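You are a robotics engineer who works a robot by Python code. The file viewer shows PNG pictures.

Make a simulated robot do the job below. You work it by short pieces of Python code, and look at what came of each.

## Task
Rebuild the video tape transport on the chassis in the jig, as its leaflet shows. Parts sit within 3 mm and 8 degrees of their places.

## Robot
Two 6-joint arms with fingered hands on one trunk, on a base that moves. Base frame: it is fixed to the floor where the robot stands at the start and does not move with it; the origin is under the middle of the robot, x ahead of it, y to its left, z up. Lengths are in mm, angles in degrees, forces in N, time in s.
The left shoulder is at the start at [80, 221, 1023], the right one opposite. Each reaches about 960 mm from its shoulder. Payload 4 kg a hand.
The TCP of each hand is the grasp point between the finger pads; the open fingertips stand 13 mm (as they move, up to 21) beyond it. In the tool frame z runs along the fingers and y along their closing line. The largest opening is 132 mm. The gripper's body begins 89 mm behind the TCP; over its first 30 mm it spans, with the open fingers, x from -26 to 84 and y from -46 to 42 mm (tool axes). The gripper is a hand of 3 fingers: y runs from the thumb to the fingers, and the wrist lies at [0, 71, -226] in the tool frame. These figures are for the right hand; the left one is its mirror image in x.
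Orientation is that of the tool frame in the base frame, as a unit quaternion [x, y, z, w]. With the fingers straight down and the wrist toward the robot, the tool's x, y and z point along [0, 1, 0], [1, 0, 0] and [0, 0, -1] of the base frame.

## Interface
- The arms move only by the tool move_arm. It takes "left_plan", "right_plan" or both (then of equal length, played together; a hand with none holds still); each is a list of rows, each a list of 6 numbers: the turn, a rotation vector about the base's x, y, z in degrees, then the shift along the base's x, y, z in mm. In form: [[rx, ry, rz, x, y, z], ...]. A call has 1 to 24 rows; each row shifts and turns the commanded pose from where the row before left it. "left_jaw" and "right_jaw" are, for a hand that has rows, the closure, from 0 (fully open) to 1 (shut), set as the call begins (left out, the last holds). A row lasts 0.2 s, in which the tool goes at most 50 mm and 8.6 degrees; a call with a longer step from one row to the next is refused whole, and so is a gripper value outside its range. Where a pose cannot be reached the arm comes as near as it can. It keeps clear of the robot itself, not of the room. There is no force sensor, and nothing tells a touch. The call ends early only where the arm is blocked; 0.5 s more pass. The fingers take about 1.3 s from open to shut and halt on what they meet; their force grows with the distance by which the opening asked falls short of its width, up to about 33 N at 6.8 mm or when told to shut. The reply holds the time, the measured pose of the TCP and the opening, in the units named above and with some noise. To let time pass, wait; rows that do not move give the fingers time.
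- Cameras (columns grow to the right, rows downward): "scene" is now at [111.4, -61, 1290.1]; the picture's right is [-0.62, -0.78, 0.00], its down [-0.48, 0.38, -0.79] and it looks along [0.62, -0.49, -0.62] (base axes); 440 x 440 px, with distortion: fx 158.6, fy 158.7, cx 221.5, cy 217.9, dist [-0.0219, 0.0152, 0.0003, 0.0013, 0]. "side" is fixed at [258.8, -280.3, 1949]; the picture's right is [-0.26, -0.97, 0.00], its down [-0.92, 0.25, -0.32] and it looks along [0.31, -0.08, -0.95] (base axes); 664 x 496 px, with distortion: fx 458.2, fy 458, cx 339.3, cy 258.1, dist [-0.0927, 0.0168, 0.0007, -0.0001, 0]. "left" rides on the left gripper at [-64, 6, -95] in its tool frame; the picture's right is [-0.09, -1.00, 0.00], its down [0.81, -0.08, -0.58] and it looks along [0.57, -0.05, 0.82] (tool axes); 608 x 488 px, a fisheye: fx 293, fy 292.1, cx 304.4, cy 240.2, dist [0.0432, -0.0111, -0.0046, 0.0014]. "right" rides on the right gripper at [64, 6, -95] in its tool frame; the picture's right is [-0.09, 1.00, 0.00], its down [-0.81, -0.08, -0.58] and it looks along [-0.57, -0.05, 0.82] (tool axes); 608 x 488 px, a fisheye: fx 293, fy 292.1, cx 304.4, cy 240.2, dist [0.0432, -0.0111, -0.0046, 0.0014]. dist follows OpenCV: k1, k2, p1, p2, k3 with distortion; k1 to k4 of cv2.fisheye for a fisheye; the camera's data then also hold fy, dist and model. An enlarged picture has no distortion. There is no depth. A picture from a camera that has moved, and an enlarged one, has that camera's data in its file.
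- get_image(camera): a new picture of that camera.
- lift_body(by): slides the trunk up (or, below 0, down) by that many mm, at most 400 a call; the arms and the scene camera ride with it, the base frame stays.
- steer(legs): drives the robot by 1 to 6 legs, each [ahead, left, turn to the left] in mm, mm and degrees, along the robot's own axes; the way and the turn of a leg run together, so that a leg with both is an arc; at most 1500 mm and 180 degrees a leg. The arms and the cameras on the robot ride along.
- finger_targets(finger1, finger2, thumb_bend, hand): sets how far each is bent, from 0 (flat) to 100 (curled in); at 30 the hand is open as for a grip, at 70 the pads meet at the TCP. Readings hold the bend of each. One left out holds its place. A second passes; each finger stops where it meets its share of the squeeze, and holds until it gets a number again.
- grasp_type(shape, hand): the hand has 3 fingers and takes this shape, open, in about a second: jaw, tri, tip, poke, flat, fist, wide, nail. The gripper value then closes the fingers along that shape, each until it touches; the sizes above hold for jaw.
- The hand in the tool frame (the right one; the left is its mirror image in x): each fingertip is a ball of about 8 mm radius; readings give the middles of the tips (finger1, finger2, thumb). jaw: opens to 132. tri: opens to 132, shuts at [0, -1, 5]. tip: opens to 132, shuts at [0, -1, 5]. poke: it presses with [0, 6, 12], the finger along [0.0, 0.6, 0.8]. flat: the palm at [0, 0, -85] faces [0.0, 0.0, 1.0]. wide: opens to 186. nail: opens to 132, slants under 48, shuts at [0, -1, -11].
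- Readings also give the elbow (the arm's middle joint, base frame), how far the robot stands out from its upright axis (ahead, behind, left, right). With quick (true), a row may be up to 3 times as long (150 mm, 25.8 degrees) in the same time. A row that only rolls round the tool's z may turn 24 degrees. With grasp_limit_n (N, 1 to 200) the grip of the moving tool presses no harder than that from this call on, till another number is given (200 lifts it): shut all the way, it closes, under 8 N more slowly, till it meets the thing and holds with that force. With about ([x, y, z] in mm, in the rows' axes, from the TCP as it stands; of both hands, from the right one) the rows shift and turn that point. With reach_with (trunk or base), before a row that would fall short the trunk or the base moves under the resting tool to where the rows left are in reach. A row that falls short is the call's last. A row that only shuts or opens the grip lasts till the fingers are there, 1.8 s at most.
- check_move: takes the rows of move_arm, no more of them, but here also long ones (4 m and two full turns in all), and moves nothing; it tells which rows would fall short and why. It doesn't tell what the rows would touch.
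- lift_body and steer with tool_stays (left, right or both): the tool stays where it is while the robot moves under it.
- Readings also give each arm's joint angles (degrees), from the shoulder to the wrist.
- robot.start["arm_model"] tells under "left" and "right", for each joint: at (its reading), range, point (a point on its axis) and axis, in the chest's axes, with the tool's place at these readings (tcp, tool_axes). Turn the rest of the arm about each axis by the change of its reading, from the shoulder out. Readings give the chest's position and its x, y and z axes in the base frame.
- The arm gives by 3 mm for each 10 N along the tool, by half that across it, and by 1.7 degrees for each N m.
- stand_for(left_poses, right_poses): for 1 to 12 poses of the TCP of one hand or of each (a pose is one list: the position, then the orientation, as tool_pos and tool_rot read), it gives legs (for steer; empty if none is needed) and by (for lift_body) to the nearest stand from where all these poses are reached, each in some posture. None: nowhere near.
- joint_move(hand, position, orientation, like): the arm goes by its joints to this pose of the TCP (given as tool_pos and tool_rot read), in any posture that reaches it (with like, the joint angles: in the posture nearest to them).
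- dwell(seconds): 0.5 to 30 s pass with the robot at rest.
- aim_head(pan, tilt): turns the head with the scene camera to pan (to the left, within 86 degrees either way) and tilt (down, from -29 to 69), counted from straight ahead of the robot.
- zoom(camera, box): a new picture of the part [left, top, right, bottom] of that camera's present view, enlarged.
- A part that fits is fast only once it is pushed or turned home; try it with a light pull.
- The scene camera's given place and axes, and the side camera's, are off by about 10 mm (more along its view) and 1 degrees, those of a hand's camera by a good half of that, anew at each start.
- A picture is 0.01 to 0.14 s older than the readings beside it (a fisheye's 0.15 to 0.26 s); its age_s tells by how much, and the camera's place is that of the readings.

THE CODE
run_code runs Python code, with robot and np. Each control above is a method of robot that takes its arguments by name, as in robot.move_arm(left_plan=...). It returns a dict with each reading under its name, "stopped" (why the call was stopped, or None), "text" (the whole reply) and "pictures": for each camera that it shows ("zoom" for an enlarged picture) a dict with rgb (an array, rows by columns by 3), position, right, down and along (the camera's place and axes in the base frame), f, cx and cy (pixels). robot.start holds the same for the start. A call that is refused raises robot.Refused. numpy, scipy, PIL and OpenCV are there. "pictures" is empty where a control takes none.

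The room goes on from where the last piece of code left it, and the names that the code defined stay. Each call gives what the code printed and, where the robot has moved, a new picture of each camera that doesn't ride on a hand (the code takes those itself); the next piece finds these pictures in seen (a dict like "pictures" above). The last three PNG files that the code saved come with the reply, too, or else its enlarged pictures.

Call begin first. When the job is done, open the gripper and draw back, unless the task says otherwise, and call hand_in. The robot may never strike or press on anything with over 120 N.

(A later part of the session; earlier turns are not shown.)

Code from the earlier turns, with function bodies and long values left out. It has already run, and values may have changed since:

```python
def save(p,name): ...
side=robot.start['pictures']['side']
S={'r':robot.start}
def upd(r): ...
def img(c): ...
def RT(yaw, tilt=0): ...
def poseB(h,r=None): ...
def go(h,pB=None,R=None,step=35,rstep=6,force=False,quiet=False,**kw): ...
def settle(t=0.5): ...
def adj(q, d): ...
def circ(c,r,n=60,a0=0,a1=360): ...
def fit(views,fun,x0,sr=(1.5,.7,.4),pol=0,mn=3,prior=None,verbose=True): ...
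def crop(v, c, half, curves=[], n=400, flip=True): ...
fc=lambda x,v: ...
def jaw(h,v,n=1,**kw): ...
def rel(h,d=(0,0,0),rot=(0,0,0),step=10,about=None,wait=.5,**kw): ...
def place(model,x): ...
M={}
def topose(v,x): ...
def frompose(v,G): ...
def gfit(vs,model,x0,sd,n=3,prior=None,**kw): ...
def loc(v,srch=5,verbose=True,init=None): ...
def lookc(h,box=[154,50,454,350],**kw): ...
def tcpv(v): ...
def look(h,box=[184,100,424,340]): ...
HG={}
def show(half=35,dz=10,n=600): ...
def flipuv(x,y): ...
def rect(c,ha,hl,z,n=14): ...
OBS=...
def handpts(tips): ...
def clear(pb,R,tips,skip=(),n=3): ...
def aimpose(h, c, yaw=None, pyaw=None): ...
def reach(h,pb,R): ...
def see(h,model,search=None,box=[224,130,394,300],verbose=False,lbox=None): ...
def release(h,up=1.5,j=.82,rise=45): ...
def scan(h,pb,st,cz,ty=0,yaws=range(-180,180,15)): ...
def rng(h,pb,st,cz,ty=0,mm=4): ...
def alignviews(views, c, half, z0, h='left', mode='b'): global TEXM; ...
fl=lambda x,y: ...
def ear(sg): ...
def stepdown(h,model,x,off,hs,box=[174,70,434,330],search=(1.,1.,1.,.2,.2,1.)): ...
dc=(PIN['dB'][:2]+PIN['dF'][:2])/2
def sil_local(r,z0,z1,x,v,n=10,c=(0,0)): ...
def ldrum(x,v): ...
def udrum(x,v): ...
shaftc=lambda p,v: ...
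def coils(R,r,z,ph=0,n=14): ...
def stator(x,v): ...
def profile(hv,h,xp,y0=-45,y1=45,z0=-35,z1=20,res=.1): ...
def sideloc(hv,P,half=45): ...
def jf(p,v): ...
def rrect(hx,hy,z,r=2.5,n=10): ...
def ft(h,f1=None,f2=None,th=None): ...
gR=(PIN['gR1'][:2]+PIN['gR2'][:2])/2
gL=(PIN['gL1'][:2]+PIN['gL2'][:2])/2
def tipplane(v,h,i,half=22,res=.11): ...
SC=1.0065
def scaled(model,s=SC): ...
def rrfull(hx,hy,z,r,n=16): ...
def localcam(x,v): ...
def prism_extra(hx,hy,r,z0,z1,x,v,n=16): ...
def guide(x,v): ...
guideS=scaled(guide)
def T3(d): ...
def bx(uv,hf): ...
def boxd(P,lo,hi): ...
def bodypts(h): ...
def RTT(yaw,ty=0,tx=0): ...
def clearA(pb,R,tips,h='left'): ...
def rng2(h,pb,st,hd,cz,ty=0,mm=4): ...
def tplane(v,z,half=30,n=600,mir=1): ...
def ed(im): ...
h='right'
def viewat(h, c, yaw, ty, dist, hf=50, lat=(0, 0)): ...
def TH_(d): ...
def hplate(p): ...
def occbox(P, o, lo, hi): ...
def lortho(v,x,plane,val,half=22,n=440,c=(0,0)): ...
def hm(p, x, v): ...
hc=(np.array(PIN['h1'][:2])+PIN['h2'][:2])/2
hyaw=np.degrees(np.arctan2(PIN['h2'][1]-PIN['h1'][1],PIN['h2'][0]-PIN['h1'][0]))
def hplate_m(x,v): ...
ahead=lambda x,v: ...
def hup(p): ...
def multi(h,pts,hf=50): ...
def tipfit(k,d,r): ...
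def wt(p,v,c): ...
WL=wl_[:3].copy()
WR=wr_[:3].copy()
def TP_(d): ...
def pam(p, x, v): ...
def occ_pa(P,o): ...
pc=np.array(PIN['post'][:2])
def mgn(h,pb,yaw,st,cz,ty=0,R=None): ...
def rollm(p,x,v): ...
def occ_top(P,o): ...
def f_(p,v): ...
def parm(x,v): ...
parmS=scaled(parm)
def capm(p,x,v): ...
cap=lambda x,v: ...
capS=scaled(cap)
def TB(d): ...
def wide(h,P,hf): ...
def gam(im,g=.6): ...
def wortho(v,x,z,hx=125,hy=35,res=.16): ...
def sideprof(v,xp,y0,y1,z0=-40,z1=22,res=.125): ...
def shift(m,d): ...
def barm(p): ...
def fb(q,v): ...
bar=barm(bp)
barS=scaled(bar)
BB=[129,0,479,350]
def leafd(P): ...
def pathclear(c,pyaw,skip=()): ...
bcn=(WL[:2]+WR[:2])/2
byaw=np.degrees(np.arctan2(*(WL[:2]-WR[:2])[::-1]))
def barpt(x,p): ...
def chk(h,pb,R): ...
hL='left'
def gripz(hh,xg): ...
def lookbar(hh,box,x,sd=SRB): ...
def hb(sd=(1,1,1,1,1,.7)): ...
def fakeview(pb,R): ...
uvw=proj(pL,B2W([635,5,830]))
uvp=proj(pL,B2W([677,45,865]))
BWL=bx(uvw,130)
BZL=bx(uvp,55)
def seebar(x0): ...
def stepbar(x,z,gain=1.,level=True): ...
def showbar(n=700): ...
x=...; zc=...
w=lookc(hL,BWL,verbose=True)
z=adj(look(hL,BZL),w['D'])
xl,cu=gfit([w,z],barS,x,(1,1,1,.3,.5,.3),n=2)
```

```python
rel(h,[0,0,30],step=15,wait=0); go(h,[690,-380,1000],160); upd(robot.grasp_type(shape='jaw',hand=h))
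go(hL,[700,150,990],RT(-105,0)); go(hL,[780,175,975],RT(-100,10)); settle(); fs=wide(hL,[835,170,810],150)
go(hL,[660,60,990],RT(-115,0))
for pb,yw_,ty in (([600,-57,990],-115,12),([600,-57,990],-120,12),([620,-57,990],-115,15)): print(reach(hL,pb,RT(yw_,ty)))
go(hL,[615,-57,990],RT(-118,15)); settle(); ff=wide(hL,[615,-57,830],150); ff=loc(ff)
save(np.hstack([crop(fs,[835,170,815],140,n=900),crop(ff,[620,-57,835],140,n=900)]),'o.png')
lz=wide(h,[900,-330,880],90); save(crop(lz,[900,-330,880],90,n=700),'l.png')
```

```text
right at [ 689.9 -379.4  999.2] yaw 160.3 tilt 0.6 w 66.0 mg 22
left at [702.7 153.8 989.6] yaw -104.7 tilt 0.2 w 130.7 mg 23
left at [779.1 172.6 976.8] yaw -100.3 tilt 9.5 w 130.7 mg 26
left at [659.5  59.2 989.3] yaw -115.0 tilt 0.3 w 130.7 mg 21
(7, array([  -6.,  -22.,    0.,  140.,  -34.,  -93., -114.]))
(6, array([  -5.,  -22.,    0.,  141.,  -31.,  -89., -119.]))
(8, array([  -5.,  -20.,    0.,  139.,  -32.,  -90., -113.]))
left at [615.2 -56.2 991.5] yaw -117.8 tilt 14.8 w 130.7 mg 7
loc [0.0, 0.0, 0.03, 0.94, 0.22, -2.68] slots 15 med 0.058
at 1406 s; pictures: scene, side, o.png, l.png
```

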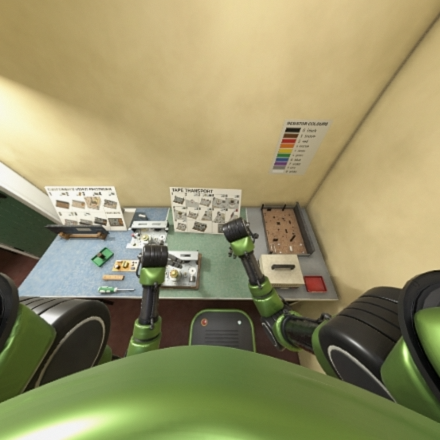

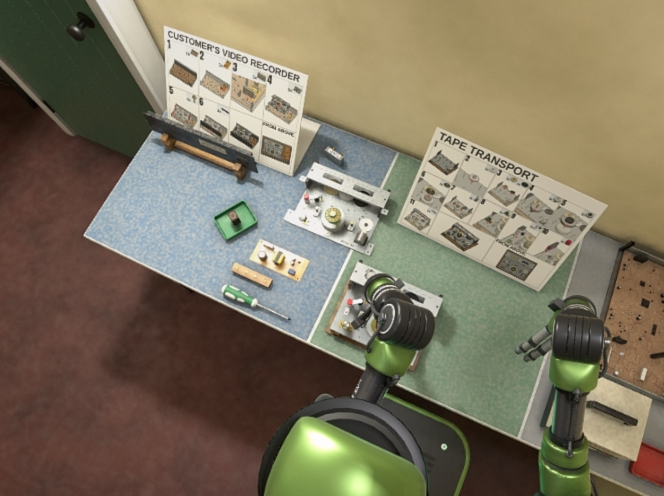

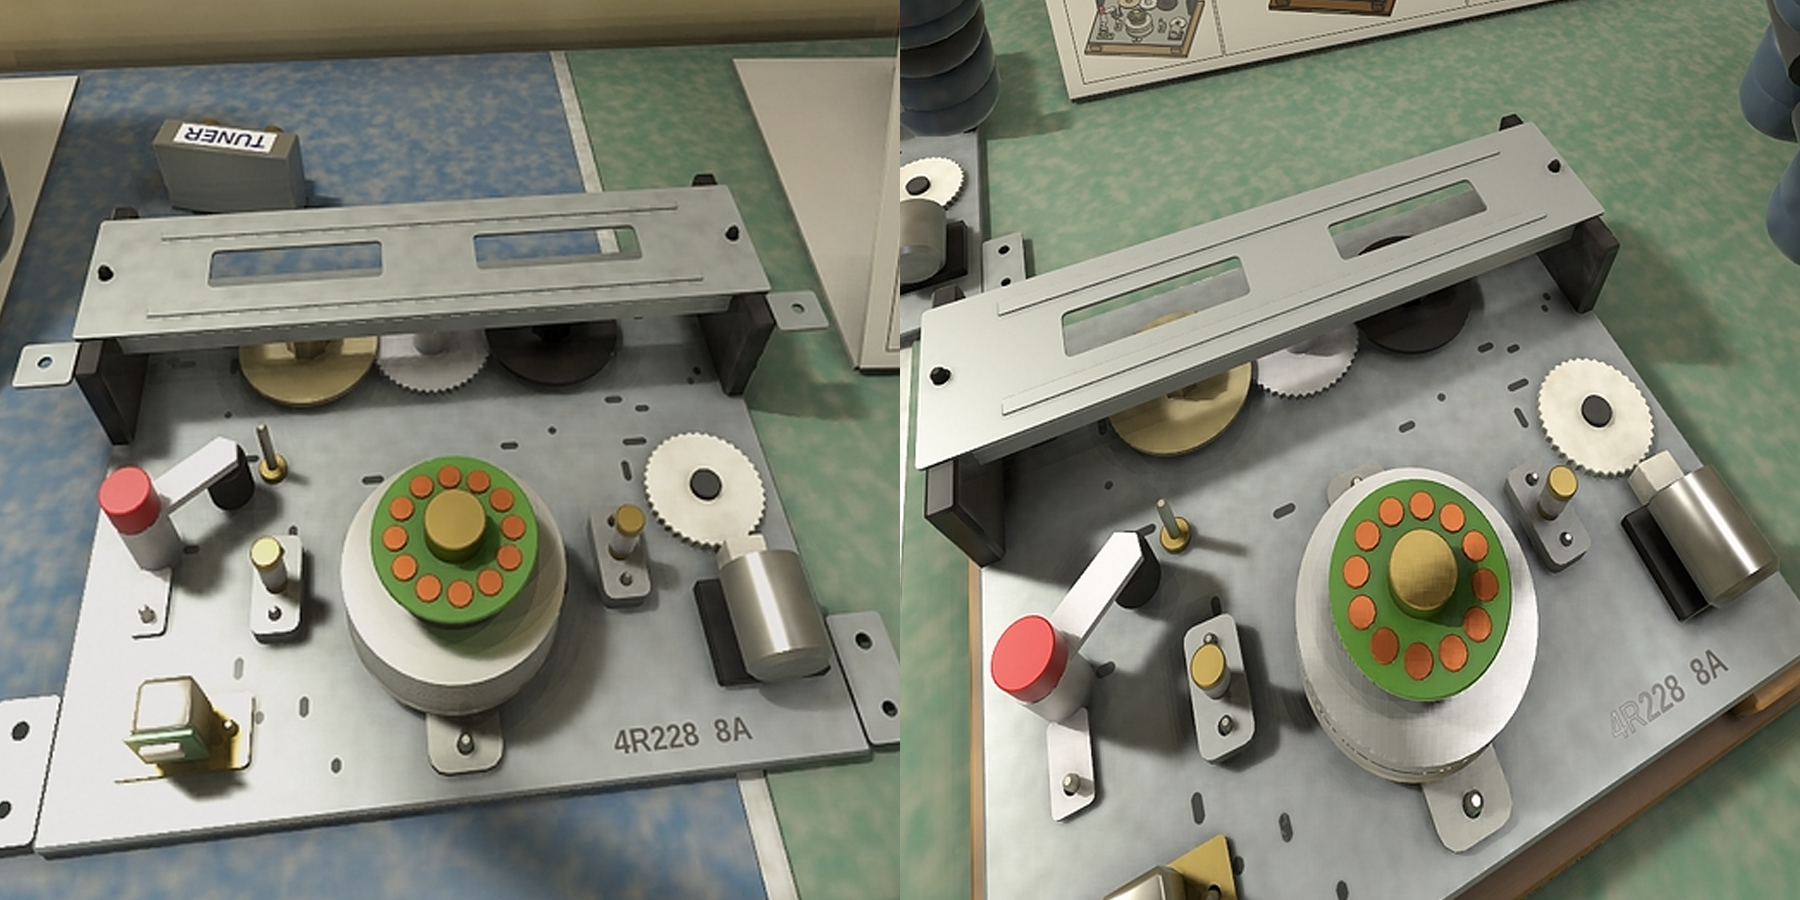

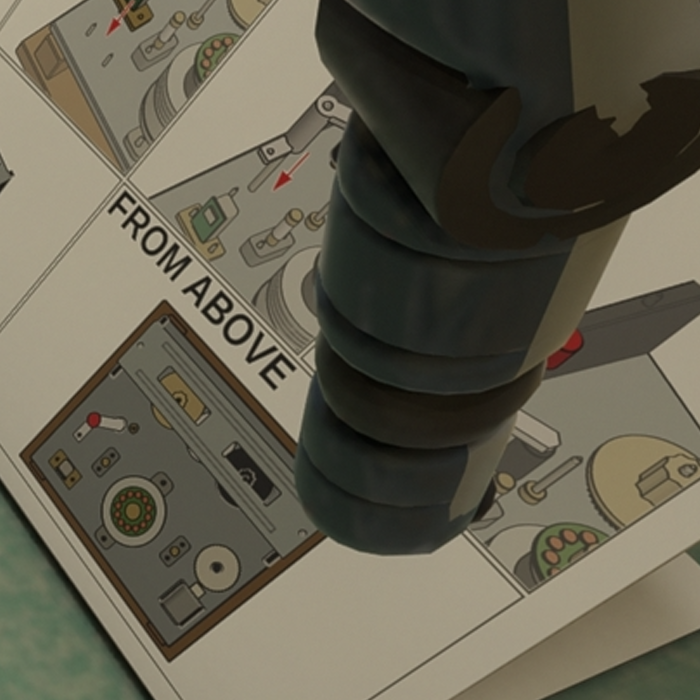

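```python
go(hL,[600,40,960],RT(-120,15)); settle(); f2=loc(wide(hL,[600,-30,825],150)); zA=adj(wide(hL,[552,19,825],45),f2['D'])
FV=[ff,f2]
def chkpart(nm,model,x0,vs=FV,sd=(.7,.7,1,1,1,1e-3)):
    x,cu=gfit(vs,model,x0,sd,n=2); print('  ==>',nm,'off',(x[:3]-x0[:3]).round(1),'tilt %.1f'%np.hypot(x[3],x[4]),'yaw off %.1f'%((x[5]-x0[5]+180)%360-180)); return x
sdy=(.7,.7,1,1,1,1.5)
chkpart('guide L',guideS,np.r_[gL,813.3,0,0,179.8],sd=sdy); chkpart('guide R',guideS,np.r_[gR,813.3,0,0,179.7],sd=sdy)
chkpart('audio head',scaled(hplate_m),np.r_[hc,813.3,0,0,hyaw],[f2,zA],sd=sdy); chkpart('pinch arm',parmS,np.r_[pc,813.5,0,0,180],sd=sdy)
chkpart('cap',capS,np.r_[pc,843.6,0,0,0]); chkpart('bar',barS,np.r_[bcn,859,0,0,byaw],sd=(.7,.7,1,.3,.5,.3))
q=fit(FV,fc,[dc[0],dc[1],874.5,7.7],sr=(.8,.5,.4)); print('stator hub top',q.round(1),'drum centre',dc)
for nm,c,r_,z_ in (('yellow reel',(671.36,-12.22),None,None),): pass
print({k:(np.round(np.ptp(M[k][0][:,2]),1) if not callable(M[k]) else 'fn') for k in M})
save(np.hstack([crop(f2,[615,-40,830],125,n=900),crop(zA,[552,19,822],32,n=900)]),'o.png')
```

```text
left at [603.2  13.9 965.4] yaw -119.4 tilt 15.0 w 130.7 mg 8
loc [0.02, -0.0, -0.03, 0.25, -0.66, -2.77] slots 12 med 0.044
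search [0.701, 0.701] fit [584.62, -4.81, 812.66, -0.1, 0.05, 177.77] med 0.060 inl 0.83 n 300
  ==> guide L off [-0.2  0.1 -0.6] tilt 0.1 yaw off -2.0
search [0.502, 0.502] fit [584.9, -109.38, 813.17, 0.49, -0.16, 182.12] med 0.086 inl 0.74 n 296
  ==> guide R off [ 0.4  0.2 -0.1] tilt 0.5 yaw off 2.4
search [0.823, 0.822] fit [549.17, 19.18, 812.72, -0.64, 0.32, -90.16] med 0.046 inl 0.89 n 158
  ==> audio head off [ 0.5 -0.1 -0.6] tilt 0.7 yaw off -0.0
search [0.719, 0.719] fit [600.96, 33.79, 813.02, 0.37, 0.39, 179.81] med 0.075 inl 0.86 n 380
  ==> pinch arm off [-0.   0.4 -0.5] tilt 0.5 yaw off -0.2
search [0.909, 0.909] fit [601.38, 33.48, 843.52, -0.14, -0.34, -0.0] med 0.076 inl 0.79 n 179
  ==> cap off [ 0.4  0.1 -0.1] tilt 0.4 yaw off -0.0
search [0.893, 0.892] fit [677.36, -57.71, 858.92, 0.04, 0.06, 89.95] med 0.082 inl 0.76 n 653
  ==> bar off [ 0.1 -0.3 -0.1] tilt 0.1 yaw off 0.1
fit [576.1, -57.09, 873.77, 7.83] med 0.076 inl 0.82 n 120
stator hub top [576.1 -57.1 873.8   7.8] drum centre [576.64 -57.25]
{'gear': np.float64(14.5), 'reel': np.float64(14.7), 'udrum': np.float64(10.0), 'stator': np.float64(9.5)}
at 1407 s; pictures: scene, side, o.png
```

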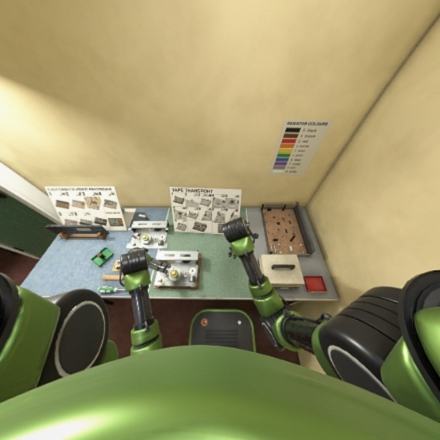

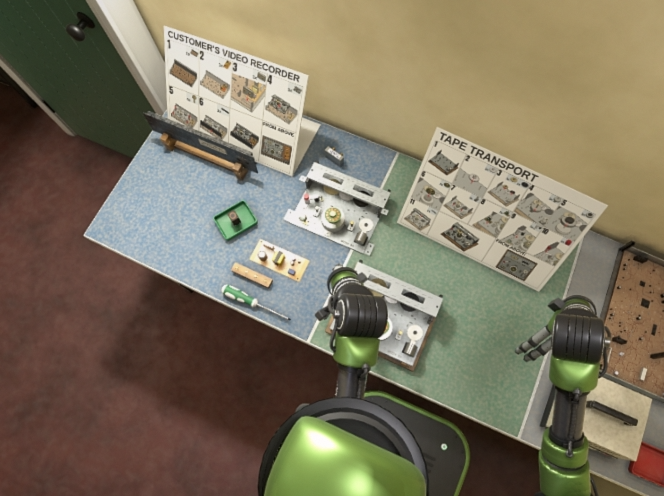

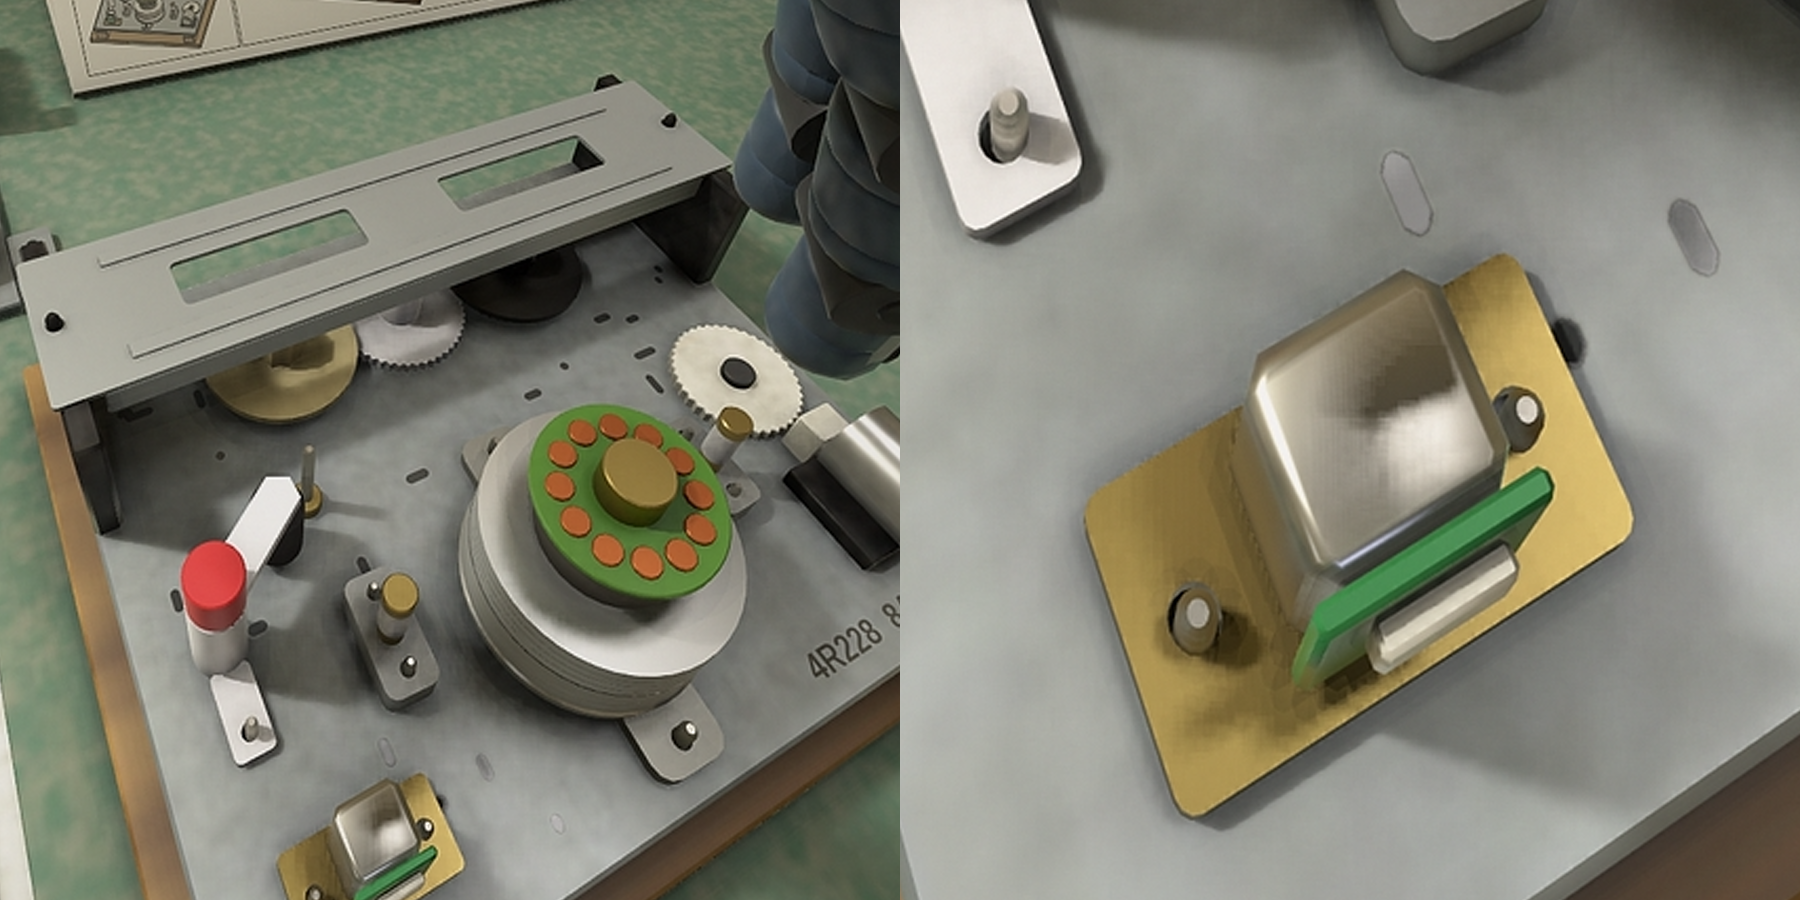

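```python
go(hL,[660,60,1000],RT(-115,0)); go(hL,[640,270,1050],RT(-105,0)); go(h,[690,-400,1050],155)
r=upd(robot.steer(legs=[[-85,0,0]])); r=settle(3); print(poseB(hL),poseB(h),r['left_gripper_width'],r['right_gripper_width'])
z=robot.zoom(camera='side',box=[280,140,480,380])['pictures']['zoom']; save(z,'z.png')
s0=img('side'); save(np.hstack([side['rgb'] if isinstance(side,dict) else s0['rgb'],s0['rgb']]),'cmp.png')
```

```text
left at [663.4  58.6 999.8] yaw -115.5 tilt 0.3 w 130.7 mg 12
left at [ 638.7  271.8 1050.1] yaw -104.8 tilt 0.1 w 130.7 mg 17
right at [ 690.5 -397.6 1052.3] yaw 155.3 tilt 0.1 w 130.4 mg 13
(array([ 554.01,  272.86, 1050.2 ]), np.float64(-104.81202020776969), np.float64(0.22927798233882415)) (array([ 607.88, -398.6 , 1050.5 ]), np.float64(155.2542716537251), np.float64(0.11459673508835544)) 130.7 130.4
at 1417 s; pictures: scene, side, z.png, cmp.png
```

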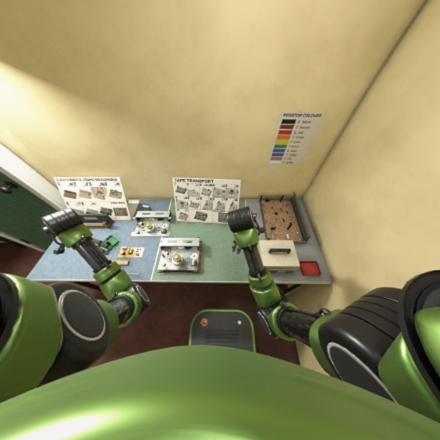

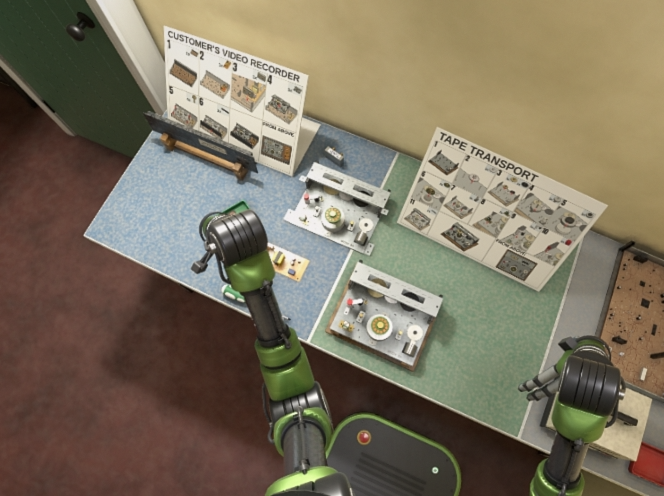

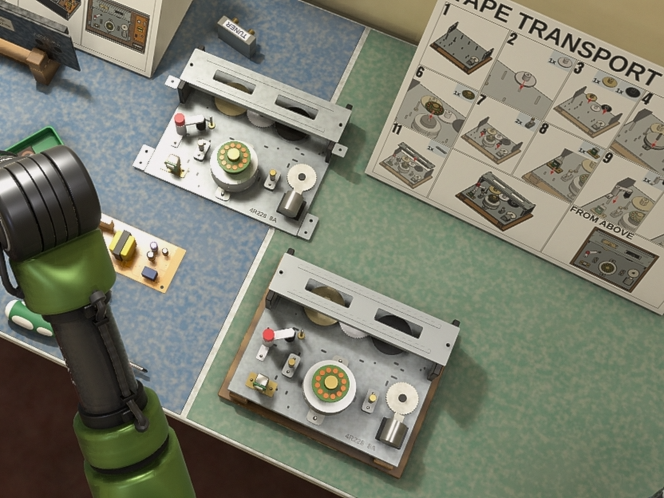

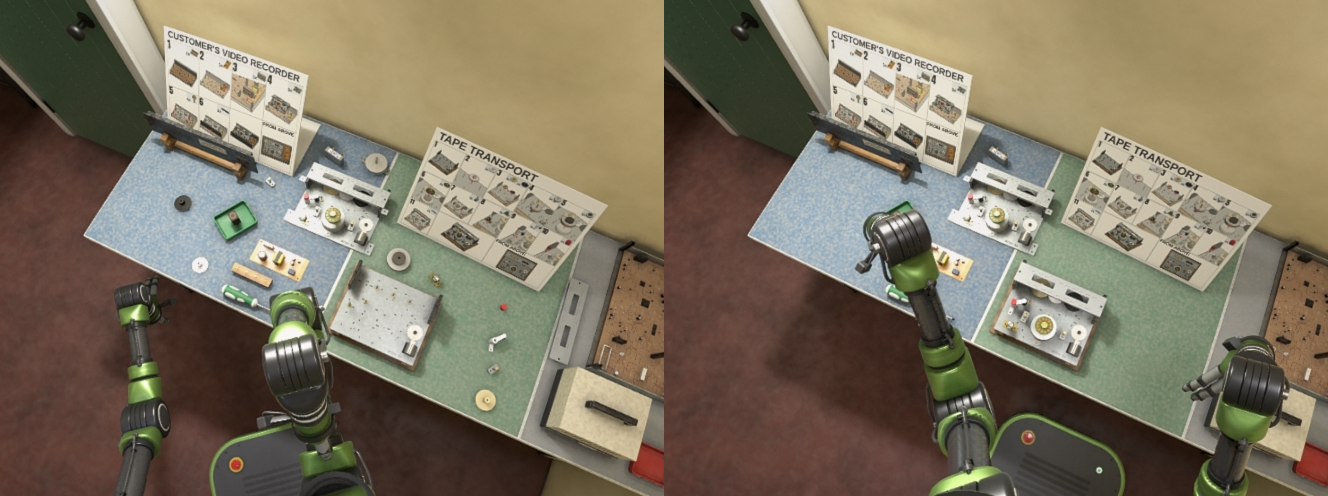

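Request:
hand_in()

```text
Handed in.
```

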